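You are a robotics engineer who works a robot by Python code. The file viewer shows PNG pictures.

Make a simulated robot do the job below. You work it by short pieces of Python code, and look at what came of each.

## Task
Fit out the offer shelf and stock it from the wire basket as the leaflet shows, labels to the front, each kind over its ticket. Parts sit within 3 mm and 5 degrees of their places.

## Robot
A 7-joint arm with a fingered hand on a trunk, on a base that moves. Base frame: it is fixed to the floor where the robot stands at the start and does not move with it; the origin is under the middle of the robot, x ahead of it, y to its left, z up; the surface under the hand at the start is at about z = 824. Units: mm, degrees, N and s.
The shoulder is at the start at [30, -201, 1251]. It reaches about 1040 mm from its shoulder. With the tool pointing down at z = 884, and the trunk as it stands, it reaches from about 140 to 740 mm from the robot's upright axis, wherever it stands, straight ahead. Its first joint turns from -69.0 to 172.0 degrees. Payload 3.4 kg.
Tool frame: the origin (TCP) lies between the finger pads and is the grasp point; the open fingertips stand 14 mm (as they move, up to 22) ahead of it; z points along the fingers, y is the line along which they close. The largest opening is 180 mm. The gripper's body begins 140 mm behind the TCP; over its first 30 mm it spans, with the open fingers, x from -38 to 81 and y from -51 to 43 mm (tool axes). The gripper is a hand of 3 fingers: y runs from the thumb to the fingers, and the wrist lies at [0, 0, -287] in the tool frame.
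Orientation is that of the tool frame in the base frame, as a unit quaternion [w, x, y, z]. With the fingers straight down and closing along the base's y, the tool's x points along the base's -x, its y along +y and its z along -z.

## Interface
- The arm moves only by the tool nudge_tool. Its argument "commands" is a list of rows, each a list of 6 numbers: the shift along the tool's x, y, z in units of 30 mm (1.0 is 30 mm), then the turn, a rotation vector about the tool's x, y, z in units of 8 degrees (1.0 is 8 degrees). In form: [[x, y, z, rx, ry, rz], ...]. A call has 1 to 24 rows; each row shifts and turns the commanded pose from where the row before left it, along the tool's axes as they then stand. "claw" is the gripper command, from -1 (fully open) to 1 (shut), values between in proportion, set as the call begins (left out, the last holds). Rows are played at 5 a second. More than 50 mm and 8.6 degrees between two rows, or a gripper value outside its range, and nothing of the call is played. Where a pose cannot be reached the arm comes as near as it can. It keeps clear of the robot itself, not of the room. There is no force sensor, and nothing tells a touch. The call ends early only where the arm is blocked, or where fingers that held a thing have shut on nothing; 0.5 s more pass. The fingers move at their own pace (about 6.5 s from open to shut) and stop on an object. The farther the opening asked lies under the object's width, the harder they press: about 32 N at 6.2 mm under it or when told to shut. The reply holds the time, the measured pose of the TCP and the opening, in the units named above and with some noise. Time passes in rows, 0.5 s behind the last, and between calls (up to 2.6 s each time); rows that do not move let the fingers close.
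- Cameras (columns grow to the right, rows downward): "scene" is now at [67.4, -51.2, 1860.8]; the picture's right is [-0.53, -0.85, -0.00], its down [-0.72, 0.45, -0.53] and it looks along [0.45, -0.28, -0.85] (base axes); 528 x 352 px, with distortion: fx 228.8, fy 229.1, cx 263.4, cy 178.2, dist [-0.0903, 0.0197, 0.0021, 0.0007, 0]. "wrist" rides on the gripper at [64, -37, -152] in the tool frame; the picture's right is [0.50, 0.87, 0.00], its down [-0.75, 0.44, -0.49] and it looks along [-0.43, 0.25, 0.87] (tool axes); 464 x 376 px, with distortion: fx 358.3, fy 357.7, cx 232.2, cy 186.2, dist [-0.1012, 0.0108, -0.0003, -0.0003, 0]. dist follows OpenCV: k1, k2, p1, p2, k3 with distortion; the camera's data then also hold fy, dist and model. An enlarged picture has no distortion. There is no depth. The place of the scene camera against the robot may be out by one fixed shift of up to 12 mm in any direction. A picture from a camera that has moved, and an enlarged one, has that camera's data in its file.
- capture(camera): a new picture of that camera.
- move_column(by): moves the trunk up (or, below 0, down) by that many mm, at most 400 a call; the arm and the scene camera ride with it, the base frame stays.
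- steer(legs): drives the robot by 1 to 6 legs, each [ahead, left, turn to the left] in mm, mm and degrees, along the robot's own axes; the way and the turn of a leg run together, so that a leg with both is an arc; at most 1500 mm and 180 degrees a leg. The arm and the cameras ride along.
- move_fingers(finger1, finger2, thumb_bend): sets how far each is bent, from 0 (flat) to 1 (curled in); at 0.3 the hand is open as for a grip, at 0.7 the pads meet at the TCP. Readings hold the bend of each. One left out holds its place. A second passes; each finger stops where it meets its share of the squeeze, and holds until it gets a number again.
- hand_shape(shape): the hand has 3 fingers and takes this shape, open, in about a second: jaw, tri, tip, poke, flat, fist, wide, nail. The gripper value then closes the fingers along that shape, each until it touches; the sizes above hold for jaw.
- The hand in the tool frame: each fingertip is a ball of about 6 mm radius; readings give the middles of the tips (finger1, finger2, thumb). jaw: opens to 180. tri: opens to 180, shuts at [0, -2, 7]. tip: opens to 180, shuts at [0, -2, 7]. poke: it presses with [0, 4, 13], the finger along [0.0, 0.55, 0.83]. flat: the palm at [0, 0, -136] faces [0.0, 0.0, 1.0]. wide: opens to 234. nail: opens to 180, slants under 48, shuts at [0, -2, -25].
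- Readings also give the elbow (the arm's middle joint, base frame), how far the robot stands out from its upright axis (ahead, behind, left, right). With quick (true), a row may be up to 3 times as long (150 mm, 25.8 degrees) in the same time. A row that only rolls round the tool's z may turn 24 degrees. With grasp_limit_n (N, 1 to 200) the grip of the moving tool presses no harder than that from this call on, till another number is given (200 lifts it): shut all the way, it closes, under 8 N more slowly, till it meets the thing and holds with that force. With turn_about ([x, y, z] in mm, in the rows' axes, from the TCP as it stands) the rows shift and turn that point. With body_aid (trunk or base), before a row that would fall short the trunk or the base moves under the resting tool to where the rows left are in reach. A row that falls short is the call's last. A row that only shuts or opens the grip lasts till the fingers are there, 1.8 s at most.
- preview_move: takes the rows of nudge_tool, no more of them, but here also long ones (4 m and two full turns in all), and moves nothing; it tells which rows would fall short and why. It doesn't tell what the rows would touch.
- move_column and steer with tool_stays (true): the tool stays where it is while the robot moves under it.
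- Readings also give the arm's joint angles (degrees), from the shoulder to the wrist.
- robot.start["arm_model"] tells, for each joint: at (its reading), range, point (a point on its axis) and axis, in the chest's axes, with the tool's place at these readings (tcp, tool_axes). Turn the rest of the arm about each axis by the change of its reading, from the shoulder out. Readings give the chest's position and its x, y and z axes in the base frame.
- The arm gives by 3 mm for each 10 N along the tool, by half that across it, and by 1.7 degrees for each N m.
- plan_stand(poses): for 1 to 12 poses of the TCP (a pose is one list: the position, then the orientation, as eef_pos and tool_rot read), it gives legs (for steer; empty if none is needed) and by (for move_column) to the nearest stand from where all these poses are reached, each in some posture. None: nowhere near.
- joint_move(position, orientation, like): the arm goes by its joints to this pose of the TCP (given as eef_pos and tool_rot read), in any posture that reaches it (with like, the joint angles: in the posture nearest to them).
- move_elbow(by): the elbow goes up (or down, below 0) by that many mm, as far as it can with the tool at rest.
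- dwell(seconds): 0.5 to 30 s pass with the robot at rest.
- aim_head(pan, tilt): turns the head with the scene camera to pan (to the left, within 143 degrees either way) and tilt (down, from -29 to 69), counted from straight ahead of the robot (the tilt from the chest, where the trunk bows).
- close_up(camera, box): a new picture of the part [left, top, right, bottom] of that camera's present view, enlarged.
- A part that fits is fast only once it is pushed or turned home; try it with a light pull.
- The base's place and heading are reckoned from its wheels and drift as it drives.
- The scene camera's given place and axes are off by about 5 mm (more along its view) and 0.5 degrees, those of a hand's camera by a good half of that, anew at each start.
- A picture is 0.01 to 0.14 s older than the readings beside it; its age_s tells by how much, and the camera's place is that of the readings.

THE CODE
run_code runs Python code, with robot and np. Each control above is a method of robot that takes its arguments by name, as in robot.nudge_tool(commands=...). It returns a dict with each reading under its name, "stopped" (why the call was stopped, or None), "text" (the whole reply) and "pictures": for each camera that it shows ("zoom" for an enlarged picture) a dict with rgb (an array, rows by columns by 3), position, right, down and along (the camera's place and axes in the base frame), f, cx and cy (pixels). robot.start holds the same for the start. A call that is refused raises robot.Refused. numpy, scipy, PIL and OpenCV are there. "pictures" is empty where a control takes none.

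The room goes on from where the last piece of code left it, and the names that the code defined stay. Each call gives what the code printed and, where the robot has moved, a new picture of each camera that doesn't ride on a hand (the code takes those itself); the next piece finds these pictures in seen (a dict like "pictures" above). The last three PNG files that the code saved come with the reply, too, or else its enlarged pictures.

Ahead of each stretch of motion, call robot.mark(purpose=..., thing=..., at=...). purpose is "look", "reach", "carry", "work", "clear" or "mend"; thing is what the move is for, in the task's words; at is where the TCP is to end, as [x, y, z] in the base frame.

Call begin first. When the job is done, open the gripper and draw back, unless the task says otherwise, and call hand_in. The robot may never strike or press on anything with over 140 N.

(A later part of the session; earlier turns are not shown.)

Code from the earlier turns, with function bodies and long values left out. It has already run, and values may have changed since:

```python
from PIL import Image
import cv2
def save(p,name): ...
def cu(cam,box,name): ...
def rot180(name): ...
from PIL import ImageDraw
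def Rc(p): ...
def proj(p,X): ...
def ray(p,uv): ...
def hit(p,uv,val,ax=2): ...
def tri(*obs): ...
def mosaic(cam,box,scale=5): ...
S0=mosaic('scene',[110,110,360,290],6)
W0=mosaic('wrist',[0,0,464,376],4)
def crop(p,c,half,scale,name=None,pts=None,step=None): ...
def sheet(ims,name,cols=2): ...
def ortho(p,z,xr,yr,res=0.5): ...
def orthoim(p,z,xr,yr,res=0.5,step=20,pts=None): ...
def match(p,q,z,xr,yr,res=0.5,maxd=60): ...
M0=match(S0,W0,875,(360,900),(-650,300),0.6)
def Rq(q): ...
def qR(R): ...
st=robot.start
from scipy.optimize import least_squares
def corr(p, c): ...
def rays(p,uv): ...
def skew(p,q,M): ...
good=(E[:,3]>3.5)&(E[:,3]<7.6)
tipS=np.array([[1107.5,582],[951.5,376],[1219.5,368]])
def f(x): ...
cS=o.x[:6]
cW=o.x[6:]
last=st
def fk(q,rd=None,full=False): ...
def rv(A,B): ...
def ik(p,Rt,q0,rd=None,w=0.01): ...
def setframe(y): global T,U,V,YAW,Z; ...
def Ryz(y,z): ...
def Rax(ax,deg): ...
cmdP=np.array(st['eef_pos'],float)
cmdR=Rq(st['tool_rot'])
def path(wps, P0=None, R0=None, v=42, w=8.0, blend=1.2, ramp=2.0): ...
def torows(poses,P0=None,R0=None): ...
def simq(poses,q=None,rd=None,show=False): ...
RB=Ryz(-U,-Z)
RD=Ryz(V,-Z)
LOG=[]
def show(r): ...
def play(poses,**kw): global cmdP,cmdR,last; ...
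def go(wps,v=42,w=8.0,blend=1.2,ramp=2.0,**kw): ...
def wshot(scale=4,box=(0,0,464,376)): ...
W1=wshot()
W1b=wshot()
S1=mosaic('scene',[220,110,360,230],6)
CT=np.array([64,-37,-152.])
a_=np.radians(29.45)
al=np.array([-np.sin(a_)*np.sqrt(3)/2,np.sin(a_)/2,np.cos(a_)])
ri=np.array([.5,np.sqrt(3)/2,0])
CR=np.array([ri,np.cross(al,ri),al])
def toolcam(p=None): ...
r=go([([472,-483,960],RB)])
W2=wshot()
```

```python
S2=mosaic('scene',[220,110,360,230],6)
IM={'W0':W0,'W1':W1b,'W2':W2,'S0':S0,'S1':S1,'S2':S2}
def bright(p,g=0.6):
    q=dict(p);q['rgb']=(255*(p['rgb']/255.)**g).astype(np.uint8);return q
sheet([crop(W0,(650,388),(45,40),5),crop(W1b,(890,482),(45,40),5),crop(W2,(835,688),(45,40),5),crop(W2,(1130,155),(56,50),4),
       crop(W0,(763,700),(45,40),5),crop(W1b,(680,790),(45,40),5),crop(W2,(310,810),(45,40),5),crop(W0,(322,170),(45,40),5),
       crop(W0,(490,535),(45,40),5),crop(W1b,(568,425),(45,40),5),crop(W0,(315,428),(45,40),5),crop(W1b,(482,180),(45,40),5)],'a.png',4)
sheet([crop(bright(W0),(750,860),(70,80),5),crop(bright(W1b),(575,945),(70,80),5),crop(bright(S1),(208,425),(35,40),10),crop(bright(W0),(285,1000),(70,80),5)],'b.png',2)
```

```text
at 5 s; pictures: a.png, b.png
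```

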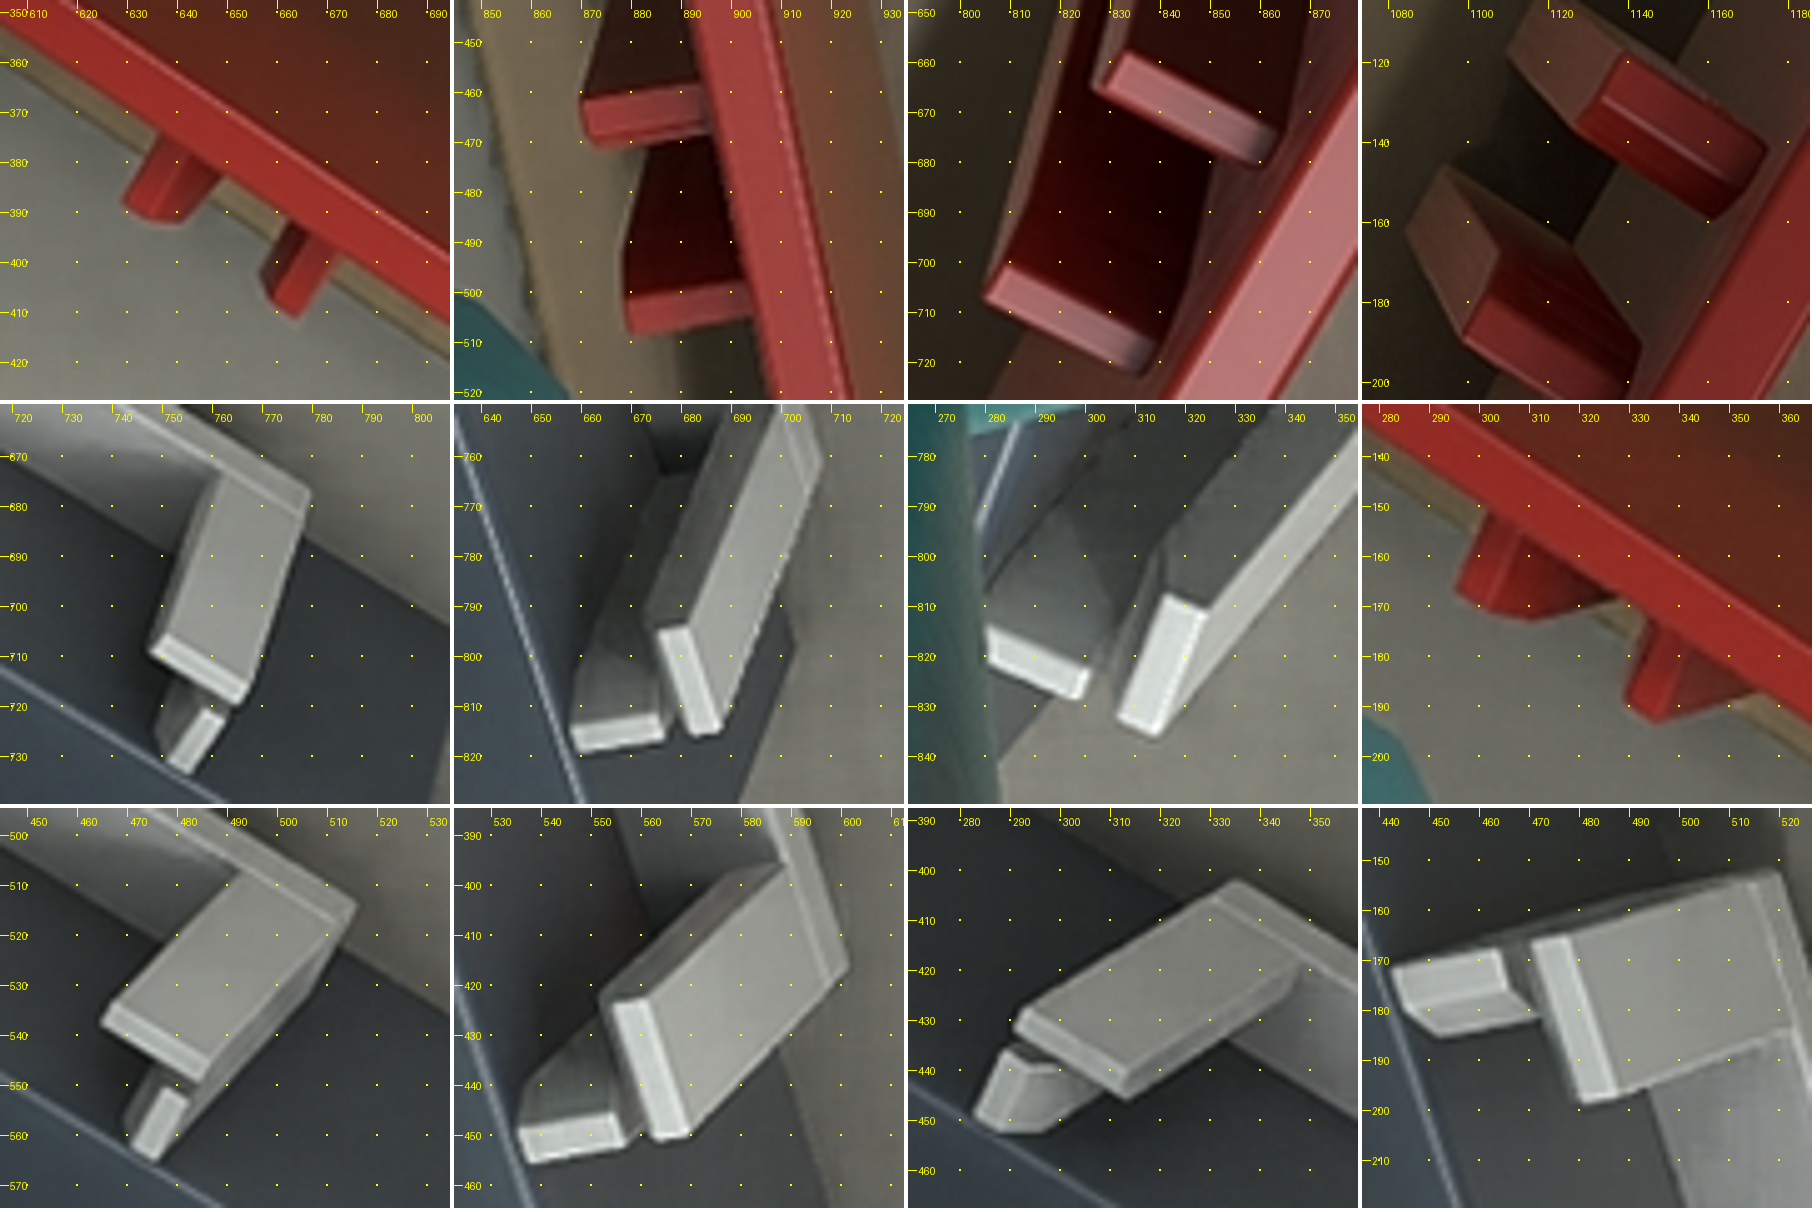

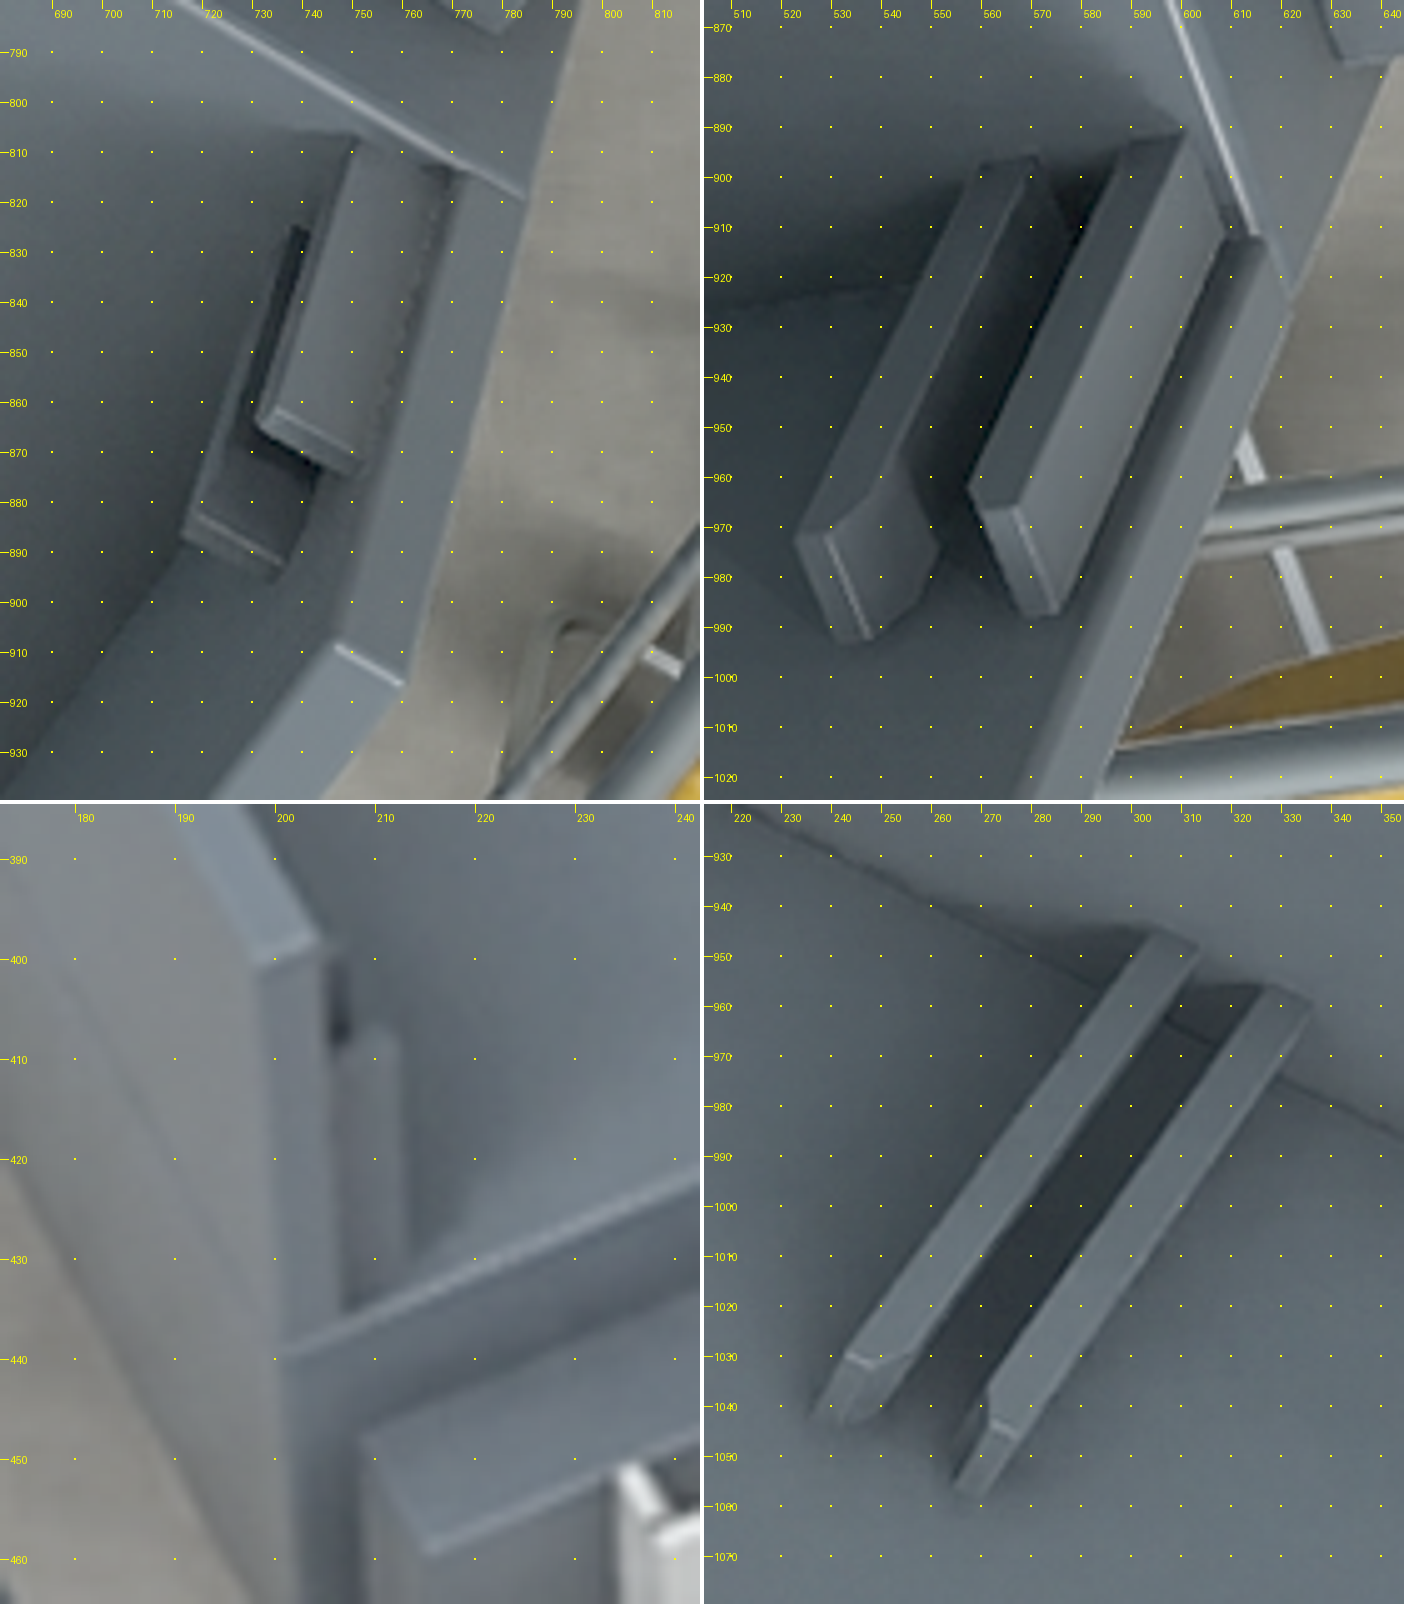

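```python
PTS={
'ribLL':{'W0':(663.5,411.3),'W1':(879.5,508.3),'W2':(804.7,706.8)},
'ribLR':{'W0':(629,388),'W1':(870,461.7),'W2':(833,657.8)},
'ribRL':{'W0':(335.5,193.3),'W2':(1098.7,189.5)},
'ribRR':{'W0':(294.8,166.8),'W2':(1138.5,117.5)},
'h1L side BL':{'W0':(755.2,733.5),'W1':(659.2,819.5)},
'h1L side FL':{'W0':(762.6,722.3),'W1':(676.8,816.5),'W2':(298.7,828.7)},
'h1L lip FR':{'W0':(750,705.3),'W1':(680.7,793.6),'W2':(324.6,811)},
'h1L lip FL':{'W0':(767.5,715.7),'W1':(688.2,815),'W2':(314.3,836.5)},
'h2L side BL':{'W0':(475.2,565.3),'W1':(537.7,455.7)},
'h2L lip FR':{'W0':(467,533.2),'W1':(561,422.5)},
'h2L bot FL':{'W0':(516.2,514.2),'W1':(601.5,416.3)},
'h2R side BR':{'W0':(282.5,449),'W1':(442.3,171.5)},
'h2R bot FR':{'W0':(335,401.7),'W1':(519.5,152.3),'W2':(474,520)},
'h2R lip FL':{'W0':(314.3,440.8),'W1':(487.5,197.3)},
'slotF top FR':{'W0':(734.3,861.3),'W1':(566.7,966)},
'slotB top FR':{'W0':(719,882.3),'W1':(529,971.5)},
'slotF bot FR':{'W0':(751.3,807),'W1':(601,891)},
'floor FL':{'W0':(785,819),'W1':(622.3,925),'S1':(200.5,439.3)},
'card FL':{'W0':(1162,267),'W1':(1346,735),'S0':(1032,697)},
'card BL':{'W1':(927,797),'W2':(598,945),'S0':(961,569)},
'side top FL':{'W0':(760.5,916.7),'W1':(571,1047),'S1':(198.2,400.2)},
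}
M01=match(W0,W1b,875,(360,900),(-650,300),0.35,40);M12=match(W1b,W2,860,(300,700),(-650,-100),0.25,30);M02=match(W0,W2,860,(300,700),(-650,-100),0.3,30)
print(len(M01),len(M12),len(M02))
MS=[('S0','W0',M0[good],0.6),('W0','W1',M01,0.25),('W1','W2',M12,0.25),('W0','W2',M02,0.25)]
WN=['W0','W1','W2']
def cams(x):
    C={}
    for k,p in IM.items():
        if k[0]=='S': C[k]=corr(p,x[:6])
        elif k in WN: i=WN.index(k);C[k]=corr(p,x[6:12]+x[12+6*i:18+6*i])
    return C
def f(x):
    C=cams(x);r=[]
    for n,ob in PTS.items():
        X,_=tri(*[(C[k],uv) for k,uv in ob.items()])
        for k,uv in ob.items(): r.append((proj(C[k],X)[0]-uv)/0.7)
    for a,b,M,s in MS:
        if len(M): r.append(skew(C[a],C[b],M)/s)
    r+=[(proj(C['S0'],tips0)-tipS).ravel()/1.5,x[:3]/8,x[3:6]/0.4,x[6:9]/2.5,x[9:12]/0.25,(x[12:].reshape(-1,6)/np.array([.3,.3,.3,.04,.04,.04])).ravel()]
    r.append([(proj(C['W0'],tips0[1])[0,0]-1016)/4])
    return np.concatenate(r)
p_,R_=toolcam(W0);tips0=p_+np.array([[83,48,7.2],[-83,48,7.2],[0,-96,7.2]])@R_.T
x0=np.r_[cS,cW,np.zeros(18)]
o=least_squares(f,x0,loss='soft_l1');o=least_squares(f,o.x,loss='cauchy',f_scale=1.5);xb=o.x
print(xb.reshape(-1,6));C=cams(xb)
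for a,b,M,s in MS: print(a,b,np.percentile(np.abs(skew(C[a],C[b],M)),[25,50,75]))
for n,ob in PTS.items():
    X,e=tri(*[(C[k],uv) for k,uv in ob.items()]);print(n,X@T,e)
```

```text
488 107 117
[[  4.76 -11.98 110.03  -5.43  -1.21 -11.96]
 [ 23.47 120.57  13.08  15.41   5.16  -7.74]
 [-60.1  -95.5   51.02  -6.67   7.94   0.01]
 [ 34.44   7.29   0.64   0.    -2.1   -0.01]
 [  2.93 114.49 -52.04   4.88   0.91  -0.02]]
S0 W0 [0.18 0.35 0.8 ]
W0 W1 [0.   0.   0.01]
W1 W2 [0. 0. 0.]
W0 W2 [0. 0. 0.]
ribLL [ 435.74 -352.69 1263.09] [0.0, 0.0, 0.0]
ribLR [ 435.74 -352.69 1263.09] [0.0, 0.0, 0.0]
ribRL [ 435.74 -352.71 1263.11] [0.0, 0.0]
ribRR [ 435.74 -352.71 1263.11] [0.0, 0.0]
h1L side BL [ 435.75 -352.67 1263.09] [0.0, 0.0]
h1L side FL [ 435.76 -352.66 1263.07] [0.0, 0.0, 0.0]
h1L lip FR [ 435.76 -352.67 1263.07] [0.0, 0.0, 0.0]
h1L lip FL [ 435.76 -352.66 1263.07] [0.0, 0.0, 0.0]
h2L side BL [ 435.75 -352.69 1263.13] [0.0, 0.0]
h2L lip FR [ 435.75 -352.69 1263.13] [0.0, 0.0]
h2L bot FL [ 435.74 -352.69 1263.16] [0.0, 0.0]
h2R side BR [ 435.75 -352.7  1263.14] [0.0, 0.0]
h2R bot FR [ 435.74 -352.7  1263.15] [0.0, 0.0, 0.0]
h2R lip FL [ 435.75 -352.7  1263.14] [0.0, 0.0]
slotF top FR [ 435.75 -352.68 1263.14] [0.0, 0.0]
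slotB top FR [ 435.75 -352.68 1263.14] [0.0, 0.0]
slotF bot FR [ 435.75 -352.67 1263.11] [0.0, 0.0]
floor FL [ 554.04 -224.21  842.03] [6.78, 8.72, 3.78]
card FL [ 348.73 -266.46  832.41] [10.97, 13.7, 7.74]
card BL [ 449.3  -235.44  866.62] [26.45, 21.78, 5.61]
side top FL [ 553.72 -221.19  912.7 ] [15.55, 14.25, 5.24]
at 5 s; pictures: none, as the robot has not moved
```

```python
def filt(a,b,M,C,tol=4,zr=(800,1100)):
    out=[]
    for m in M:
        X,e=tri((C[a],m[:2]),(C[b],m[2:]))
        if zr[0]<X[2]<zr[1] and e[0]<tol/2 and np.hypot(*(m[:2]-m[2:]))>15: out.append(m)
    return np.array(out).reshape(-1,4)
MS=[('S0','W0',M0[good],0.8)]
o=least_squares(f,x0,loss='soft_l1');xb=o.x;C=cams(xb);print(xb.reshape(-1,6))
MS=[('S0','W0',M0[good],0.8),('W0','W1',filt('W0','W1',M01,C,1.5),0.4),('W1','W2',filt('W1','W2',M12,C,1.5,(800,920)),0.4),('W0','W2',filt('W0','W2',M02,C,1.5,(800,920)),0.4)]
o=least_squares(f,xb,loss='soft_l1');xb=o.x;C=cams(xb);print(xb.reshape(-1,6))
print('sd',np.sqrt(np.diag(np.linalg.inv(o.jac.T@o.jac)))[:12])
for a,b,M,s in MS: print(a,b,len(M),np.percentile(np.abs(skew(C[a],C[b],M)),[25,50,75]))
for n,ob in PTS.items():
    X,e=tri(*[(C[k],uv) for k,uv in ob.items()]);print(n,X@T,e)
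print(proj(C['W0'],tips0),proj(C['S0'],tips0)-tipS)
```

```text
[[-3.23 15.29  8.93  0.69  0.82 -0.08]
 [ 1.46  3.94 -1.73 -0.01 -0.62 -0.43]
 [-0.24  0.02  0.64 -0.    0.01  0.  ]
 [ 0.25  0.11 -0.07  0.03  0.03 -0.01]
 [ 0.01 -0.09 -0.33 -0.03 -0.08  0.  ]]
[[ 0.4  11.34  5.22  0.43  0.56  0.15]
 [-1.82  2.66 -1.62 -0.25 -0.14 -0.16]
 [-0.05 -0.1   0.2   0.01  0.02 -0.03]
 [ 0.16  0.11 -0.02  0.02  0.02 -0.01]
 [-0.11  0.01 -0.2  -0.03 -0.07  0.04]]
sd [2.7  3.22 3.46 0.2  0.15 0.18 0.79 1.16 1.86 0.09 0.13 0.18]
S0 W0 259 [0.07 0.14 0.28]
W0 W1 366 [0.02 0.05 0.1 ]
W1 W2 73 [0.04 0.08 0.19]
W0 W2 89 [0.03 0.08 0.14]
ribLL [ 525.5  -375.1   868.65] [0.07, 0.17, 0.19]
ribLR [ 525.34 -386.98  868.68] [0.08, 0.21, 0.16]
ribRL [ 525.25 -481.12  868.21] [0.0, 0.0]
ribRR [ 525.35 -493.12  868.28] [0.07, 0.07]
h1L side BL [ 607.41 -295.55  863.6 ] [0.04, 0.04]
h1L side FL [ 602.32 -295.59  863.35] [0.09, 0.09, 0.06]
h1L lip FR [ 599.03 -302.56  863.56] [0.02, 0.04, 0.04]
h1L lip FL [ 598.97 -295.57  863.58] [0.03, 0.05, 0.05]
h2L side BL [ 606.62 -401.31  864.57] [0.05, 0.05]
h2L lip FR [ 598.31 -408.14  864.32] [0.0, 0.0]
h2L bot FL [ 598.86 -401.26  831.3 ] [0.07, 0.07]
h2R side BR [ 606.32 -466.85  864.69] [0.01, 0.01]
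h2R bot FR [ 557.53 -446.09  963.44] [20.82, 24.47, 26.69]
h2R lip FL [ 598.43 -459.9   863.97] [0.03, 0.03]
slotF top FR [ 624.06 -284.43  915.3 ] [0.1, 0.1]
slotB top FR [ 634.17 -284.39  915.16] [0.01, 0.01]
slotF bot FR [ 624.16 -284.4   879.67] [0.1, 0.1]
floor FL [ 622.33 -271.91  878.6 ] [0.29, 0.23, 0.29]
card FL [ 407.77 -269.7   827.45] [0.28, 0.22, 0.11]
card BL [ 535.98 -270.44  826.4 ] [1.24, 0.25, 1.49]
side top FL [ 622.9  -272.15  935.56] [1.53, 2.08, 0.86]
[[1808.51  257.88]
 [1018.85 1231.39]
 [ 247.14  252.87]] [[-0.56 -3.63]
 [ 1.85  0.27]
 [-1.42  0.05]]
at 5 s; pictures: none, as the robot has not moved
```

```python
del PTS['h2R bot FR']['W2']
def circ(p,X,r):
    d=X-p['position'];d/=np.linalg.norm(d);a=np.cross(d,[0.3,0.2,1]);a/=np.linalg.norm(a);b=np.cross(d,a)
    t=np.linspace(0,2*np.pi,24,endpoint=False);return proj(p,X+r*(np.outer(np.cos(t),a)+np.outer(np.sin(t),b)))
p_,R_=toolcam(W1b);tips1=p_+np.array(W1b['rd']['fingertips'])@R_.T
ims=[crop(W1b,proj(C['W1'],X)[0],(90,80),2.5,pts=circ(C['W1'],X,6)) for X in tips1]
ims+=[crop(W0,proj(C['W0'],tips0[1])[0],(90,80),2.5,pts=circ(C['W0'],tips0[1],6))]
ims+=[crop(W1b,(571,1047),(45,40),5),crop(W1b,(927,797),(45,40),5),crop(W2,(598,945),(45,40),5),crop(W2,(480,360),(45,40),5)]
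ims+=[crop(S1,proj(C['S1'],X)[0],(28,25),8,pts=circ(C['S1'],X,6)) for X in tips1]
sheet(ims,'a.png',4)
```

```text
at 5 s; pictures: a.png
```

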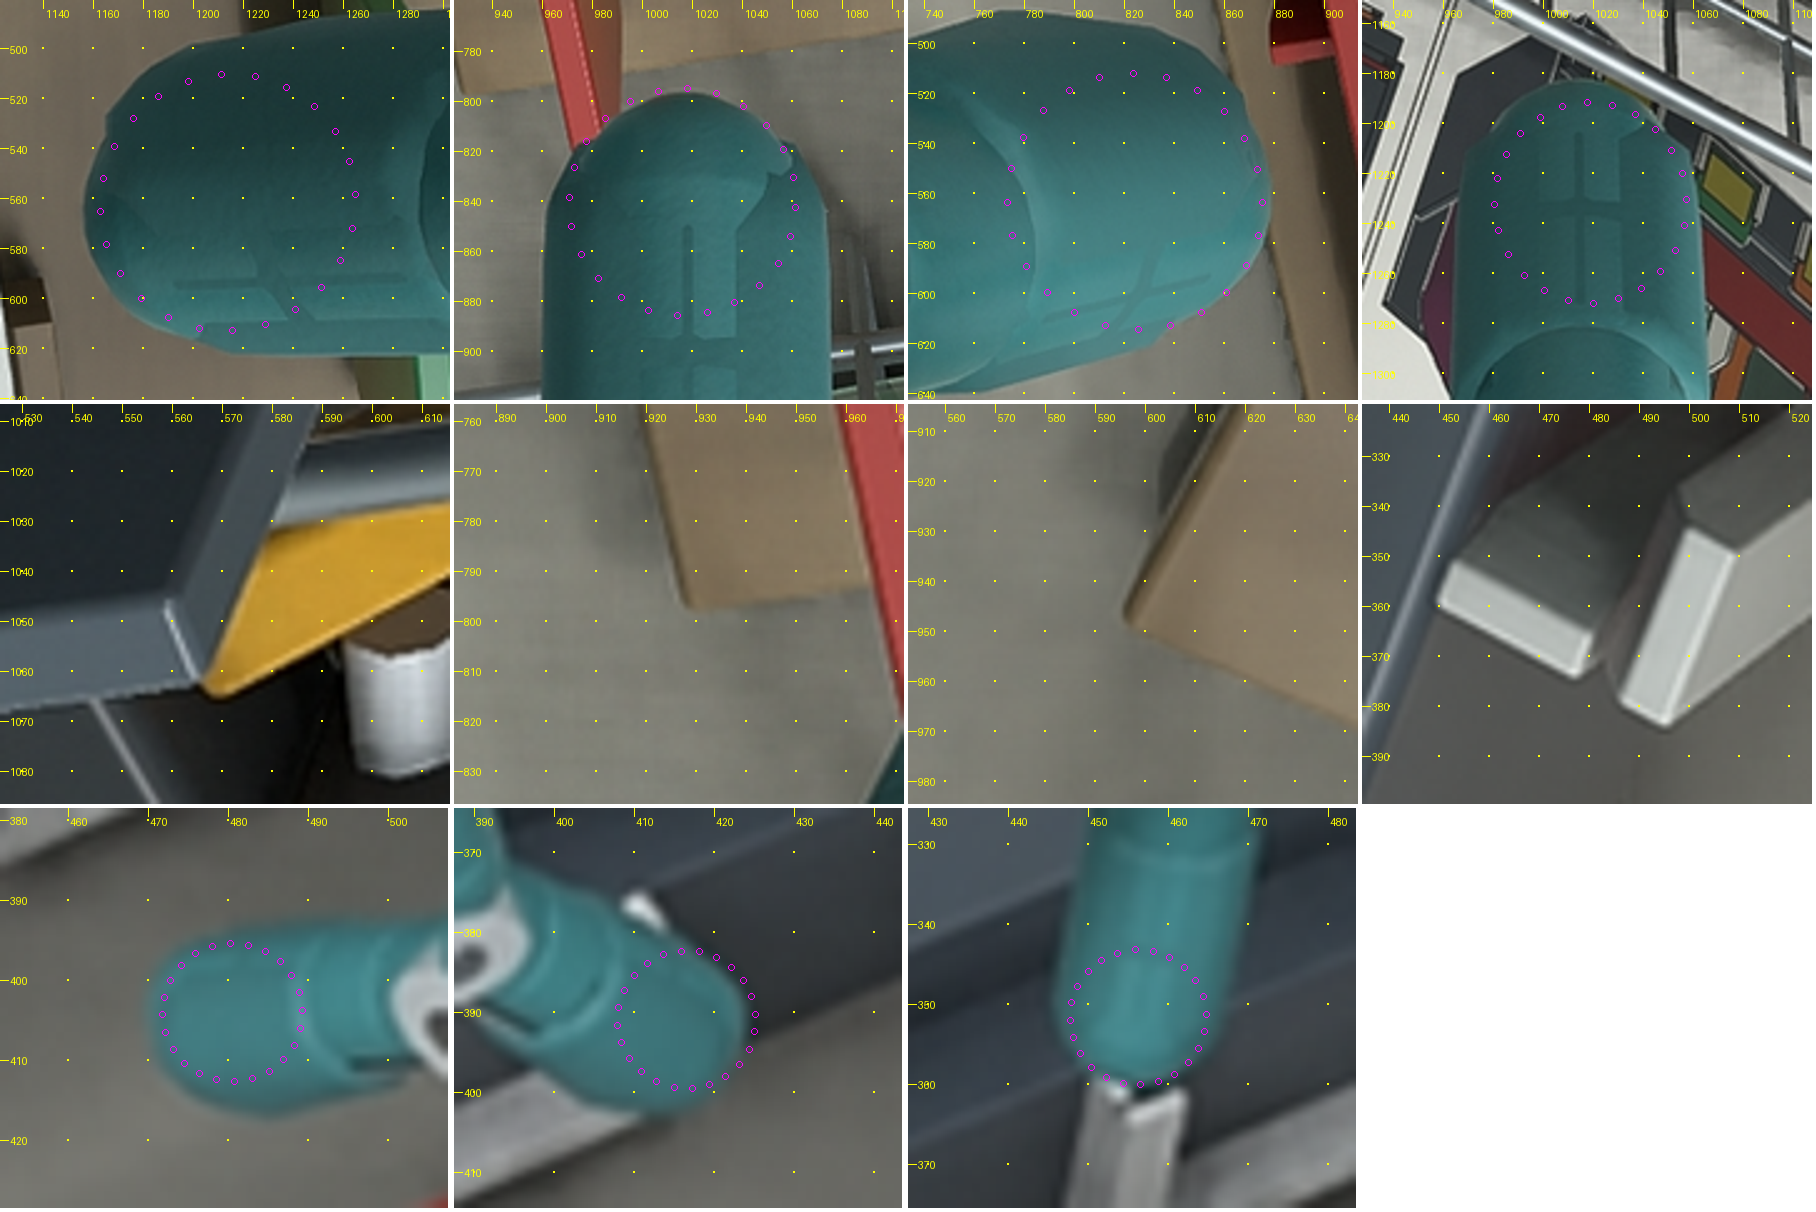

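```python
PTS['side top FL']['W1']=(565.7,1062.3);PTS['side top FR']={'W0':(746.5,908.7),'W1':(558.7,1045.3),'S1':(204.3,398)}
PTS['card BL']={'W1':(929,797.3),'W2':(597.5,949.3)}
PTS['h1L side BL']['S1']=(234.2,450.7)
PTS['slotF top FR']['S1']=(212.3,408.3)
def edge(p,a,b,pol=0,half=5,n=30,kind='edge',ch=None):
    # sub-pixel edge (or ridge) points near the picture segment a-b
    a=np.array(a,float);b=np.array(b,float);t=(b-a)/np.linalg.norm(b-a);nr=np.array([-t[1],t[0]])
    g=p['rgb'].astype(np.float32);g=g.mean(2) if ch is None else g@np.array(ch,np.float32)
    offs=np.arange(-half-2,half+2.01,.25);out=[]
    from scipy.ndimage import gaussian_filter1d,map_coordinates
    for s in np.linspace(0,1,n):
        c=a+s*(b-a);q=c+offs[:,None,None]*nr+np.arange(-4,5)[None,:,None]*t
        pr=map_coordinates(g,[q[...,1],q[...,0]],order=1).mean(1)
        d=gaussian_filter1d(pr,3,order=1) if kind=='edge' else -gaussian_filter1d(pr,4,order=2)
        d=np.abs(d) if pol==0 else d*pol;d[:8]=-9;d[-8:]=-9
        out.append(c+offs[np.argmax(d)]*nr)
    out=np.array(out);s=(out-a)@t;e=(out-a)@nr
    k=least_squares(lambda k:e-k[0]-k[1]*s/100,[np.median(e),0],loss='cauchy',f_scale=.4);ok=np.abs(k.fun)<0.9
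    return out[ok]
LINES={
'floor front':{'W0':edge(W0,(200,476),(770,810),1,6,kind='ridge'),'W1':np.r_[edge(W1b,(286,10),(470,520),1,6,kind='ridge'),edge(W1b,(545,720),(612,905),1,5,10,kind='ridge')],'W2':edge(W2,(442,10),(258,550),1,7,kind='ridge'),'S1':edge(S1,(210,435),(360,379),1,3,kind='ridge')},
'strip front':{'W0':edge(W0,(222,418),(775,745),1,6,kind='ridge'),'W1':np.r_[edge(W1b,(382,10),(556,510),1,6,kind='ridge'),edge(W1b,(612,680),(672,865),1,6,10,kind='ridge')],'W2':edge(W2,(570,35),(385,535),1,7,kind='ridge'),'S1':edge(S1,(218,458),(520,333),1,3,kind='ridge')}}
for n,ob in LINES.items(): print(n,{k:len(v) for k,v in ob.items()})
def lineres(C,ob,yaw,u,z):
    a=np.radians(yaw);Uu=np.array([np.cos(a),np.sin(a),0]);Vv=np.array([-np.sin(a),np.cos(a),0]);r=[]
    for k,uv in ob.items():
        n=np.cross(Uu*u+Z*z-C[k]['position'],Vv);n/=np.linalg.norm(n);r.append(rays(C[k],uv)@n*C[k]['f'])
    return np.concatenate(r)
def f2(x):
    C=cams(x[:30]);return np.r_[f(x[:30]),lineres(C,LINES['floor front'],x[30],x[31],x[32])/1.2,lineres(C,LINES['strip front'],x[30],x[33],x[34])/1.2,
      (proj(C['W1'],tips1)-np.array([[1210,561],[1017.5,845],[825,563]])).ravel()/4,(proj(C['S1'],tips1)-np.array([[479.5,404.5],[415,390.7],[455.8,351]])).ravel()/1.2]
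o=least_squares(f2,np.r_[xb,-5.4,622,879,608,864],loss='soft_l1');x2=o.x;xb=x2[:30];C=cams(xb);print(xb.reshape(-1,6),x2[30:])
print('sd',np.sqrt(np.diag(np.linalg.inv(o.jac.T@o.jac))))
for n,i in(('floor front',31),('strip front',33)):
    for k,uv in LINES[n].items(): e=lineres(C,{k:uv},x2[30],x2[i],x2[i+1]);print(n,k,e[[0,len(e)//2,-1]])
setframe(x2[30])
for n,ob in PTS.items():
    X,e=tri(*[(C[k],uv) for k,uv in ob.items()]);print(n,X@T,e)
```

```text
floor front {'W0': 30, 'W1': 40, 'W2': 21, 'S1': 13}
strip front {'W0': 29, 'W1': 40, 'W2': 30, 'S1': 13}
[[-0.24  8.15  3.17  0.24  0.59  0.17]
 [-2.18  2.51 -1.25 -0.24 -0.06 -0.04]
 [-0.02 -0.19  0.23  0.01  0.   -0.04]
 [ 0.17 -0.04 -0.31  0.    0.03 -0.01]
 [-0.18  0.32  0.02 -0.02 -0.04  0.08]] [ -5.74 625.14 875.85 610.4  860.98]
sd [2.51 2.55 2.76 0.15 0.14 0.15 0.49 0.52 1.04 0.09 0.1  0.14 0.28 0.32 0.34 0.04 0.04 0.04 0.27 0.25 0.3  0.03 0.04 0.04 0.32 0.4  0.27 0.04 0.05 0.06 0.16
 1.25 1.25 1.24 1.22]
floor front W0 [0.43 0.13 0.04]
floor front W1 [-0.08 -0.18  0.05]
floor front W2 [ 0.39  0.02 -0.36]
floor front S1 [ 0.08  0.15 -4.12]
strip front W0 [ 0.23 -0.12 -0.07]
strip front W1 [ 0.12 -0.02 -0.05]
strip front W2 [-0.09  0.26 -0.63]
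strip front S1 [ 0.26  0.17 -4.21]
ribLL [ 527.4  -371.77  867.72] [0.03, 0.05, 0.07]
ribLR [ 527.29 -383.66  867.75] [0.03, 0.06, 0.04]
ribRL [ 527.59 -477.78  867.22] [0.01, 0.01]
ribRR [ 527.75 -489.8   867.26] [0.06, 0.06]
h1L side BL [ 609.22 -291.78  862.69] [0.34, 0.17, 0.5]
h1L side FL [ 603.98 -291.78  862.15] [0.1, 0.08, 0.03]
h1L lip FR [ 600.71 -298.77  862.37] [0.05, 0.11, 0.07]
h1L lip FL [ 600.61 -291.78  862.39] [0.04, 0.01, 0.03]
h2L side BL [ 609.05 -397.63  862.72] [0.03, 0.03]
h2L lip FR [ 600.76 -404.52  862.46] [0.02, 0.02]
h2L bot FL [ 601.21 -397.58  829.36] [0.08, 0.08]
h2R side BR [ 609.23 -463.4   862.42] [0.0, 0.0]
h2R bot FR [ 600.98 -463.26  830.13] [0.08, 0.08]
h2R lip FL [ 601.25 -456.46  861.77] [0.03, 0.03]
slotF top FR [ 625.74 -280.62  914.28] [0.07, 0.04, 0.04]
slotB top FR [ 635.99 -280.43  913.9 ] [0.08, 0.08]
slotF bot FR [ 625.91 -280.44  878.31] [0.06, 0.06]
floor FL [ 623.95 -268.01  877.46] [0.29, 0.2, 0.33]
card FL [ 408.87 -266.86  826.75] [0.21, 0.2, 0.14]
card BL [ 537.39 -267.62  828.08] [0.08, 0.08]
side top FL [ 623.61 -267.94  937.92] [0.01, 0.05, 0.05]
side top FR [ 623.6  -273.15  937.75] [0.19, 0.11, 0.14]
at 5 s; pictures: none, as the robot has not moved
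```

```python
def B(u,v,z): return U*u+V*v+Z*z
def seg(p,a,b,n=12): return proj(p,[B(*(np.array(a,float)*(1-t)+np.array(b,float)*t)) for t in np.linspace(0,1,n)])
s=C['S2']
pts=np.r_[seg(s,(x2[31],-268,x2[32]),(x2[31],-593,x2[32])),seg(s,(x2[33],-273,x2[34]),(x2[33],-588,x2[34]))]
crop(bright(s),(380,330),(280,200),3.2,'a.png',pts=pts)
def plane(p,ax,val,r1,r2,res=0.2,step=10,pts=None):
    # rectified view in the bench frame. ax 2: top view (rows u, columns v); ax 0: front view (rows z, columns v); ax 1: side view (rows z, columns u)
    a=np.arange(r1[1],r1[0],-res);b=np.arange(r2[1],r2[0],-res);AA,BB=np.meshgrid(a,b,indexing='ij');c=np.full(AA.size,float(val))
    Q=np.c_[AA.ravel(),BB.ravel(),c] if ax==2 else np.c_[c,BB.ravel(),AA.ravel()] if ax==0 else np.c_[BB.ravel(),c,AA.ravel()]
    uv=proj(p,Q@T.T).astype(np.float32)
    im=Image.fromarray(cv2.remap(p['rgb'],uv[:,0].reshape(AA.shape),uv[:,1].reshape(AA.shape),cv2.INTER_CUBIC));d=ImageDraw.Draw(im)
    for x in np.arange(np.ceil(r1[0]/step)*step,r1[1],step):
        v=(r1[1]-x)/res; d.text((2,v-5),'%d'%x,fill=(255,255,0))
        for y in np.arange(np.ceil(r2[0]/step)*step,r2[1],step):
            u=(r2[1]-y)/res; d.line([(u-2,v),(u+2,v)],fill=(255,255,0)); d.line([(u,v-2),(u,v+2)],fill=(255,255,0))
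    for y in np.arange(np.ceil(r2[0]/step)*step,r2[1],step):
        u=(r2[1]-y)/res; d.text((u-10,2),'%d'%y,fill=(255,255,0))
    if pts is not None:
        for q in pts:
            u=(r2[1]-q[1])/res;v=(r1[1]-q[0])/res;rr=q[2]/res if len(q)>2 else 3; d.ellipse([u-rr,v-rr,u+rr,v+rr],outline=(255,0,255))
    return im
sheet([plane(C[k],2,875,(505,540),(-600,-260),0.2) for k in('W0','W1','W2','S1')],'b.png',1)
```

```text
at 5 s; pictures: a.png, b.png
```

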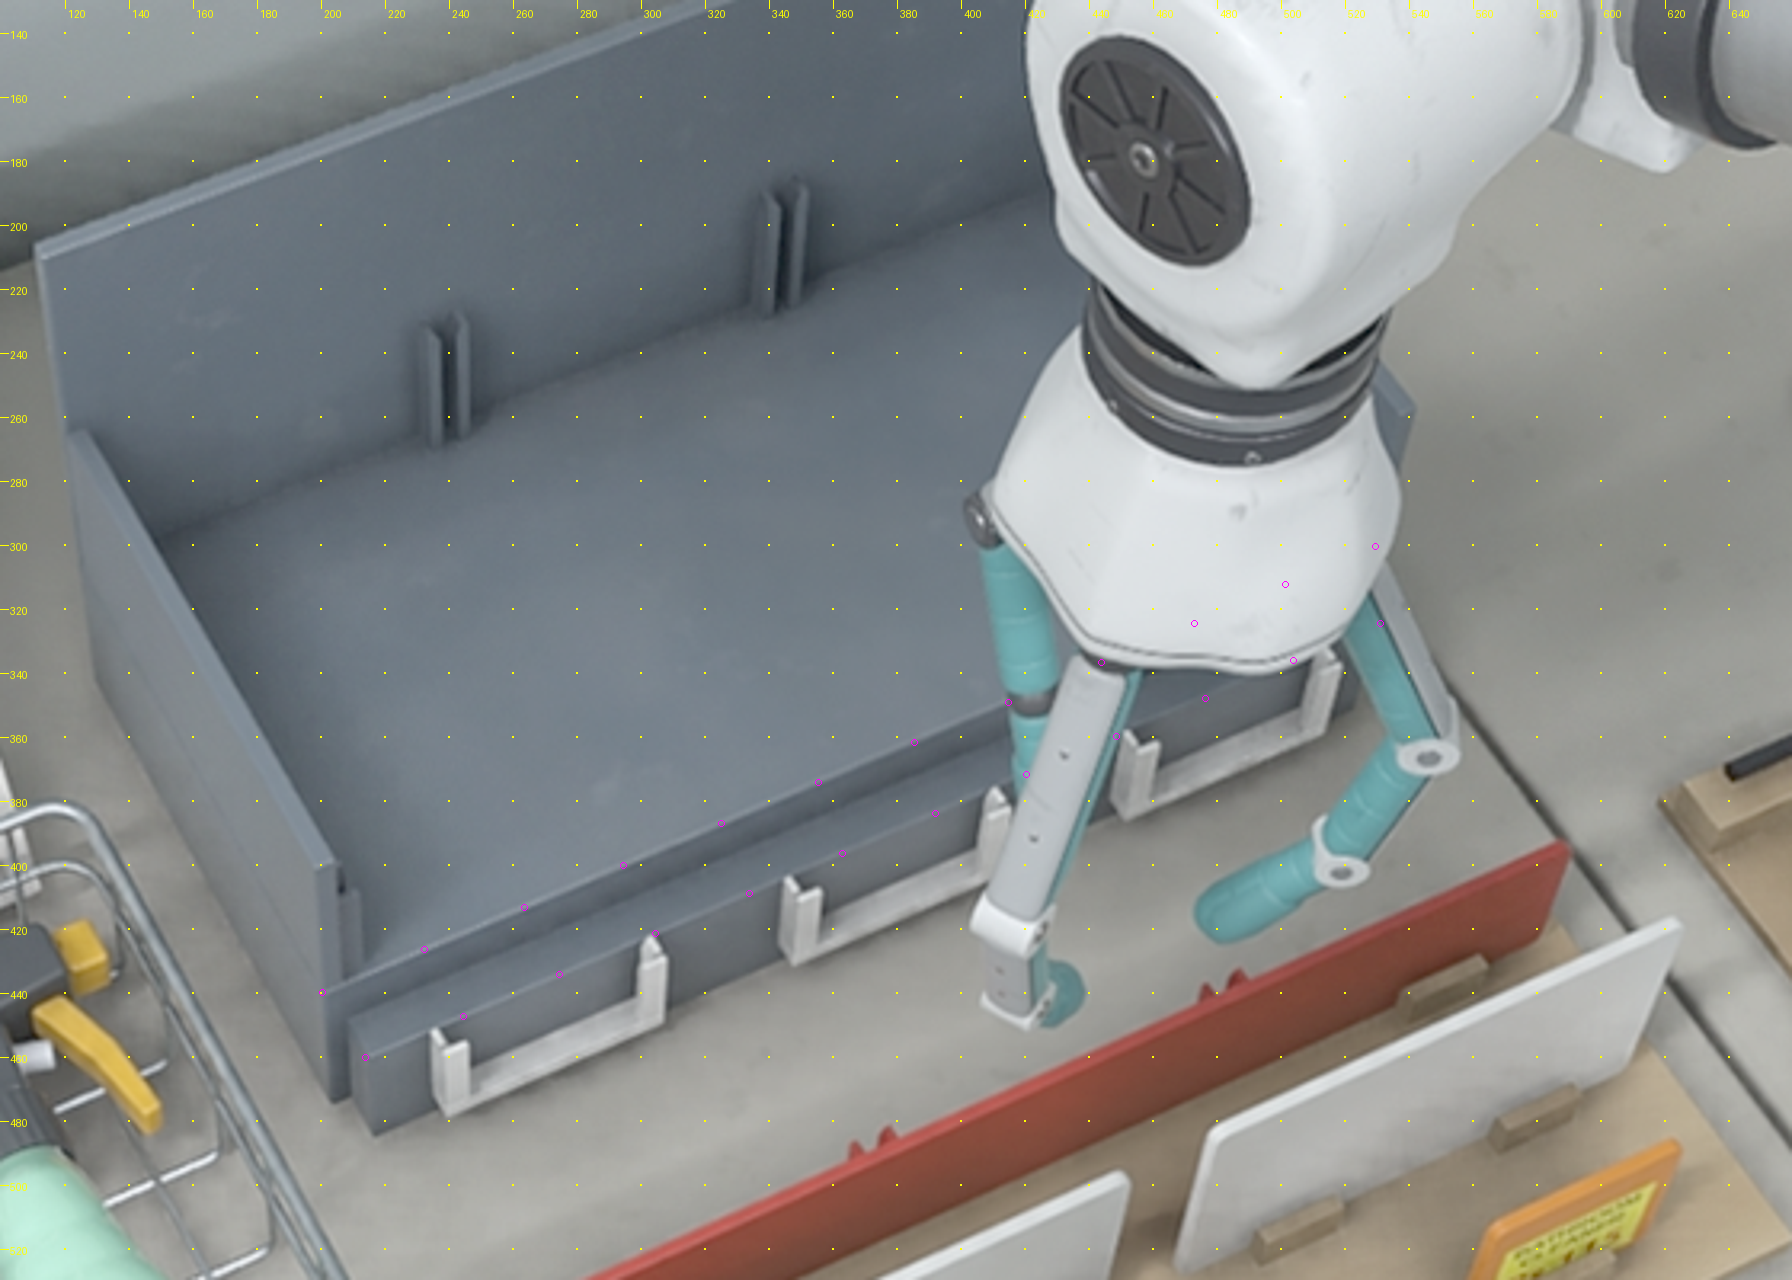

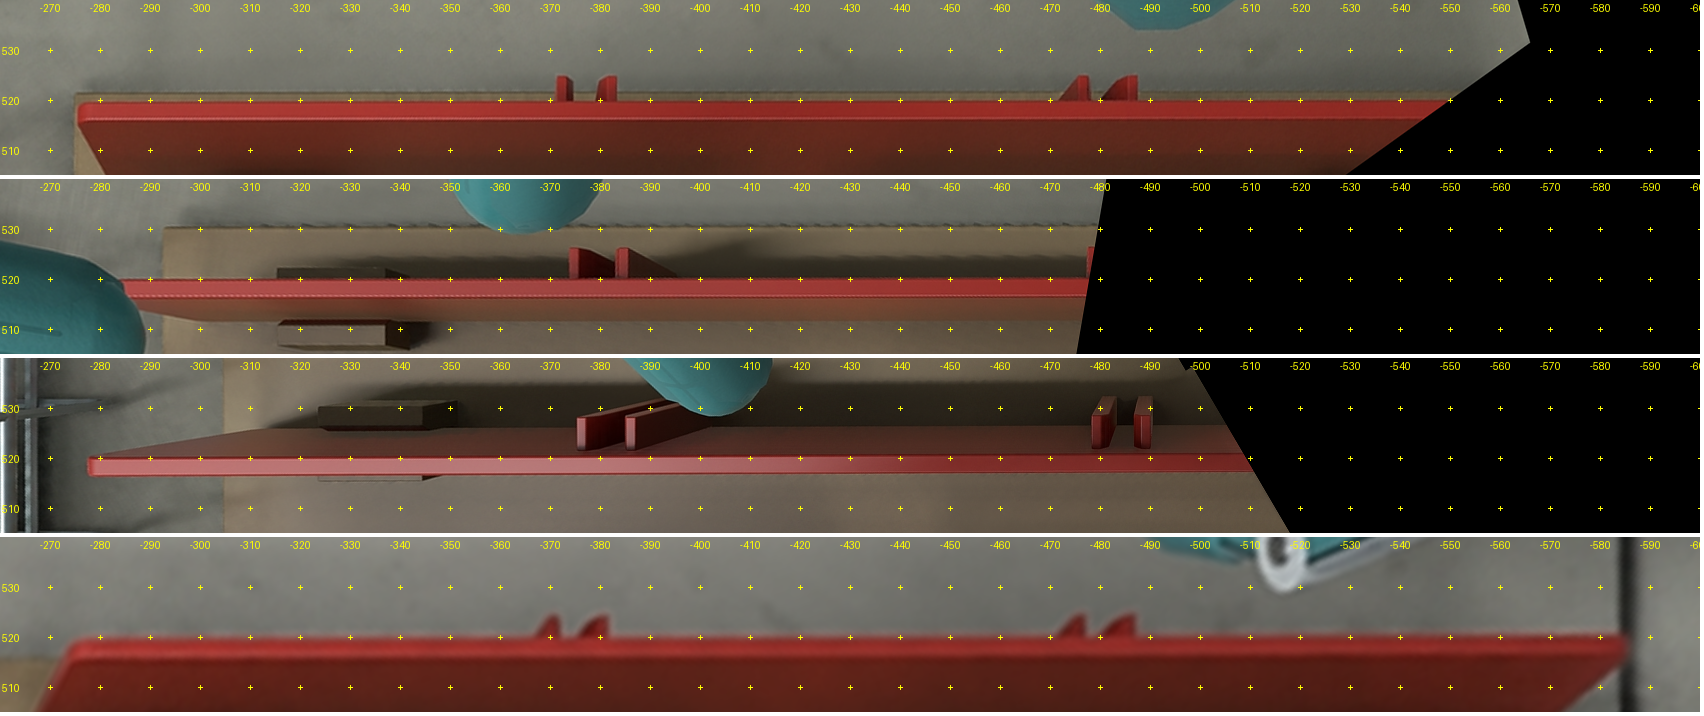

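```python
cS=xb[:6].copy();cW=xb[6:12].copy()
def sync():
    global cmdP,cmdR
    p,r=toolcam();print('sync: off by',(p-cmdP)@T,rv(cmdR,r));cmdP,cmdR=p,r
def where(ref=None):
    p,r=toolcam();print('TCP uvz',p@T,'minus cmd',(p-cmdP)@T,'rot vs ref',rv(cmdR if ref is None else ref,r));return p,r
RB=Ryz(-U,-Z);RD=Ryz(V,-Z);RD2=Ryz(-V,-Z);RH=Ryz(V,U)
sync()
Rg=Rax(Z,0.1)@RB
r=go([(B(515.8,-430.7,870),Rg)],v=25,claw=0.72)
where(Rg)
W3=corr(wshot(4,(100,20,370,290)),cW);save(W3,'a.png')
```

```text
sync: off by [-1.83  0.15  1.47] [-0.2   0.05 -0.13]
t 6.4 stop None pos [ 470.7 -480.1  869.2] err [ 0.58  0.05 -0.8 ] rot err(tool) [-0.15  0.17  0.2 ] width 23.4
  bend [0.65, 0.64, 0.65] tips [[17.0, 9.0, 8.4], [-16.8, 9.4, 7.3], [-0.2, -18.3, 6.4]] q [-45.4, 113.7, 16.6, 90.2, -72.1, 58.3, 14.2] elbow [170.6, -549.3, 1339.5] base [0.0, -2.1, 0.2] chest [12.3, -7.7, 1252.5]
TCP uvz [ 516.73 -430.04  868.02] minus cmd [ 0.93  0.66 -1.98] rot vs ref [-0.1   0.13  0.19]
cam in tool [  63.55  -37.21 -150.81] [0. 0. 0.] [[0.5001, 0.8659, 0.0012], [-0.7537, 0.4359, -0.4918], [-0.4264, 0.245, 0.8707]]
at 6 s; pictures: scene, a.png
```

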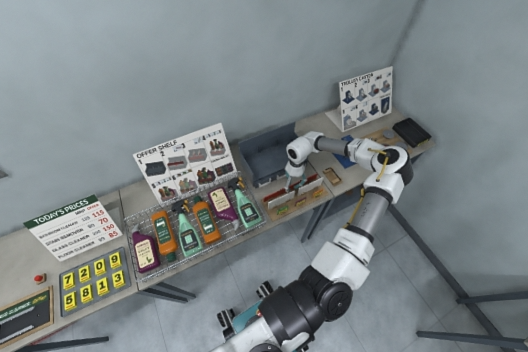

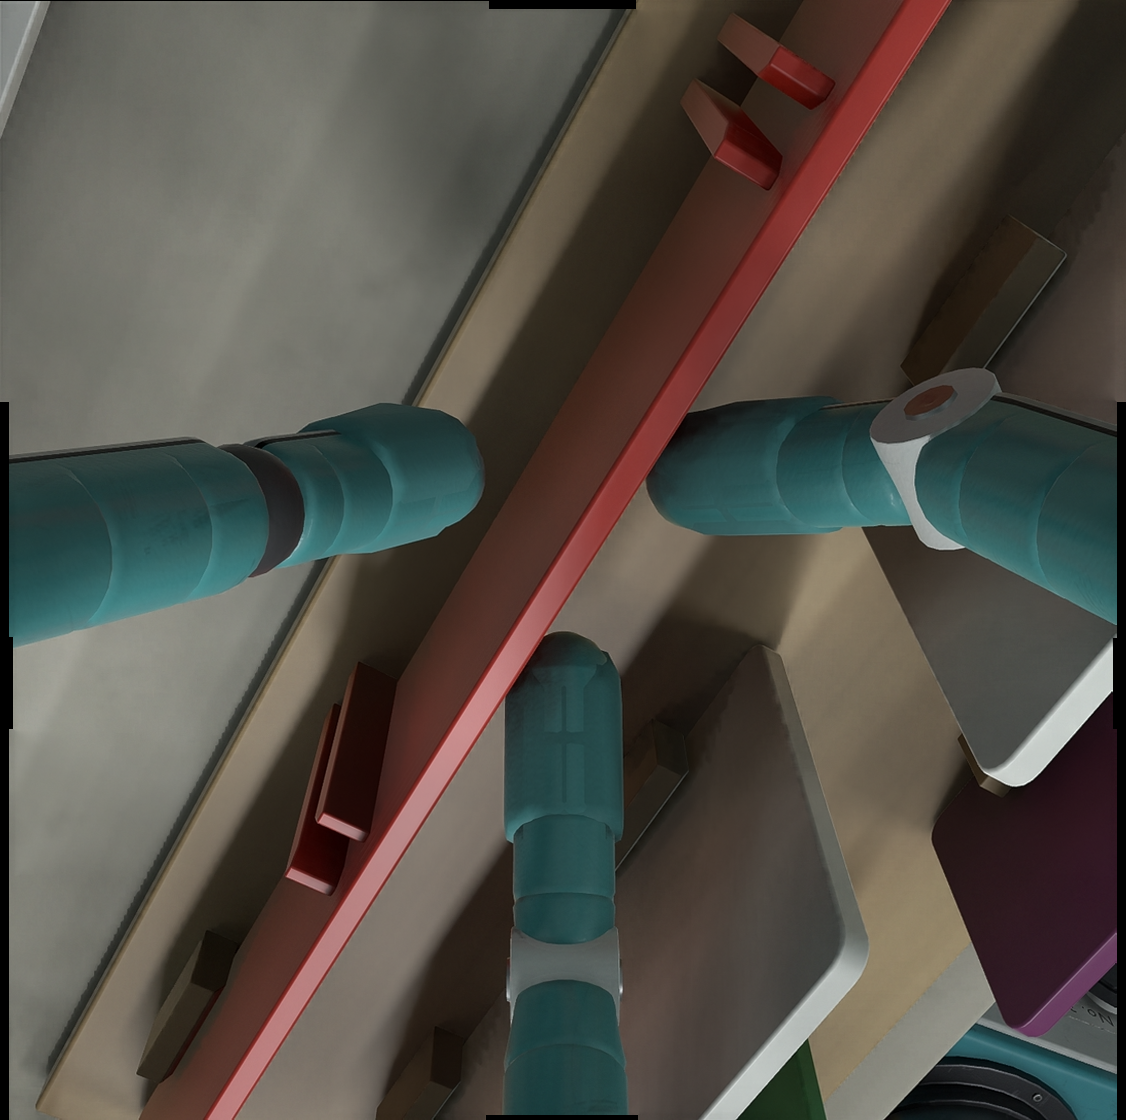

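```python
for n,uv in {'ribLL':(285.5,877),'ribLR':(324,811),'ribRL':(713,156),'ribRR':(781,44)}.items():
    X,e=tri(*[(C[k],q) for k,q in PTS[n].items()]);print(n,proj(W3,X),uv,hit(W3,uv,X[2])@T,X@T)
sheet([plane(p,2,872.7,(500,540),(-520,-260),0.15) for p in(C['W2'],W3)],'b.png',1)
```

```text
ribLL [[283.46 882.38]] (285.5, 877) [ 527.54 -372.72  867.72] [ 527.4  -371.77  867.72]
ribLR [[322.3  819.47]] (324, 811) [ 527.67 -384.98  867.75] [ 527.29 -383.66  867.75]
ribRL [[714.07 160.7 ]] (713, 156) [ 527.94 -478.11  867.22] [ 527.59 -477.78  867.22]
ribRR [[779.07  49.45]] (781, 44) [ 527.86 -490.3   867.26] [ 527.75 -489.8   867.26]
at 6 s; pictures: b.png
```

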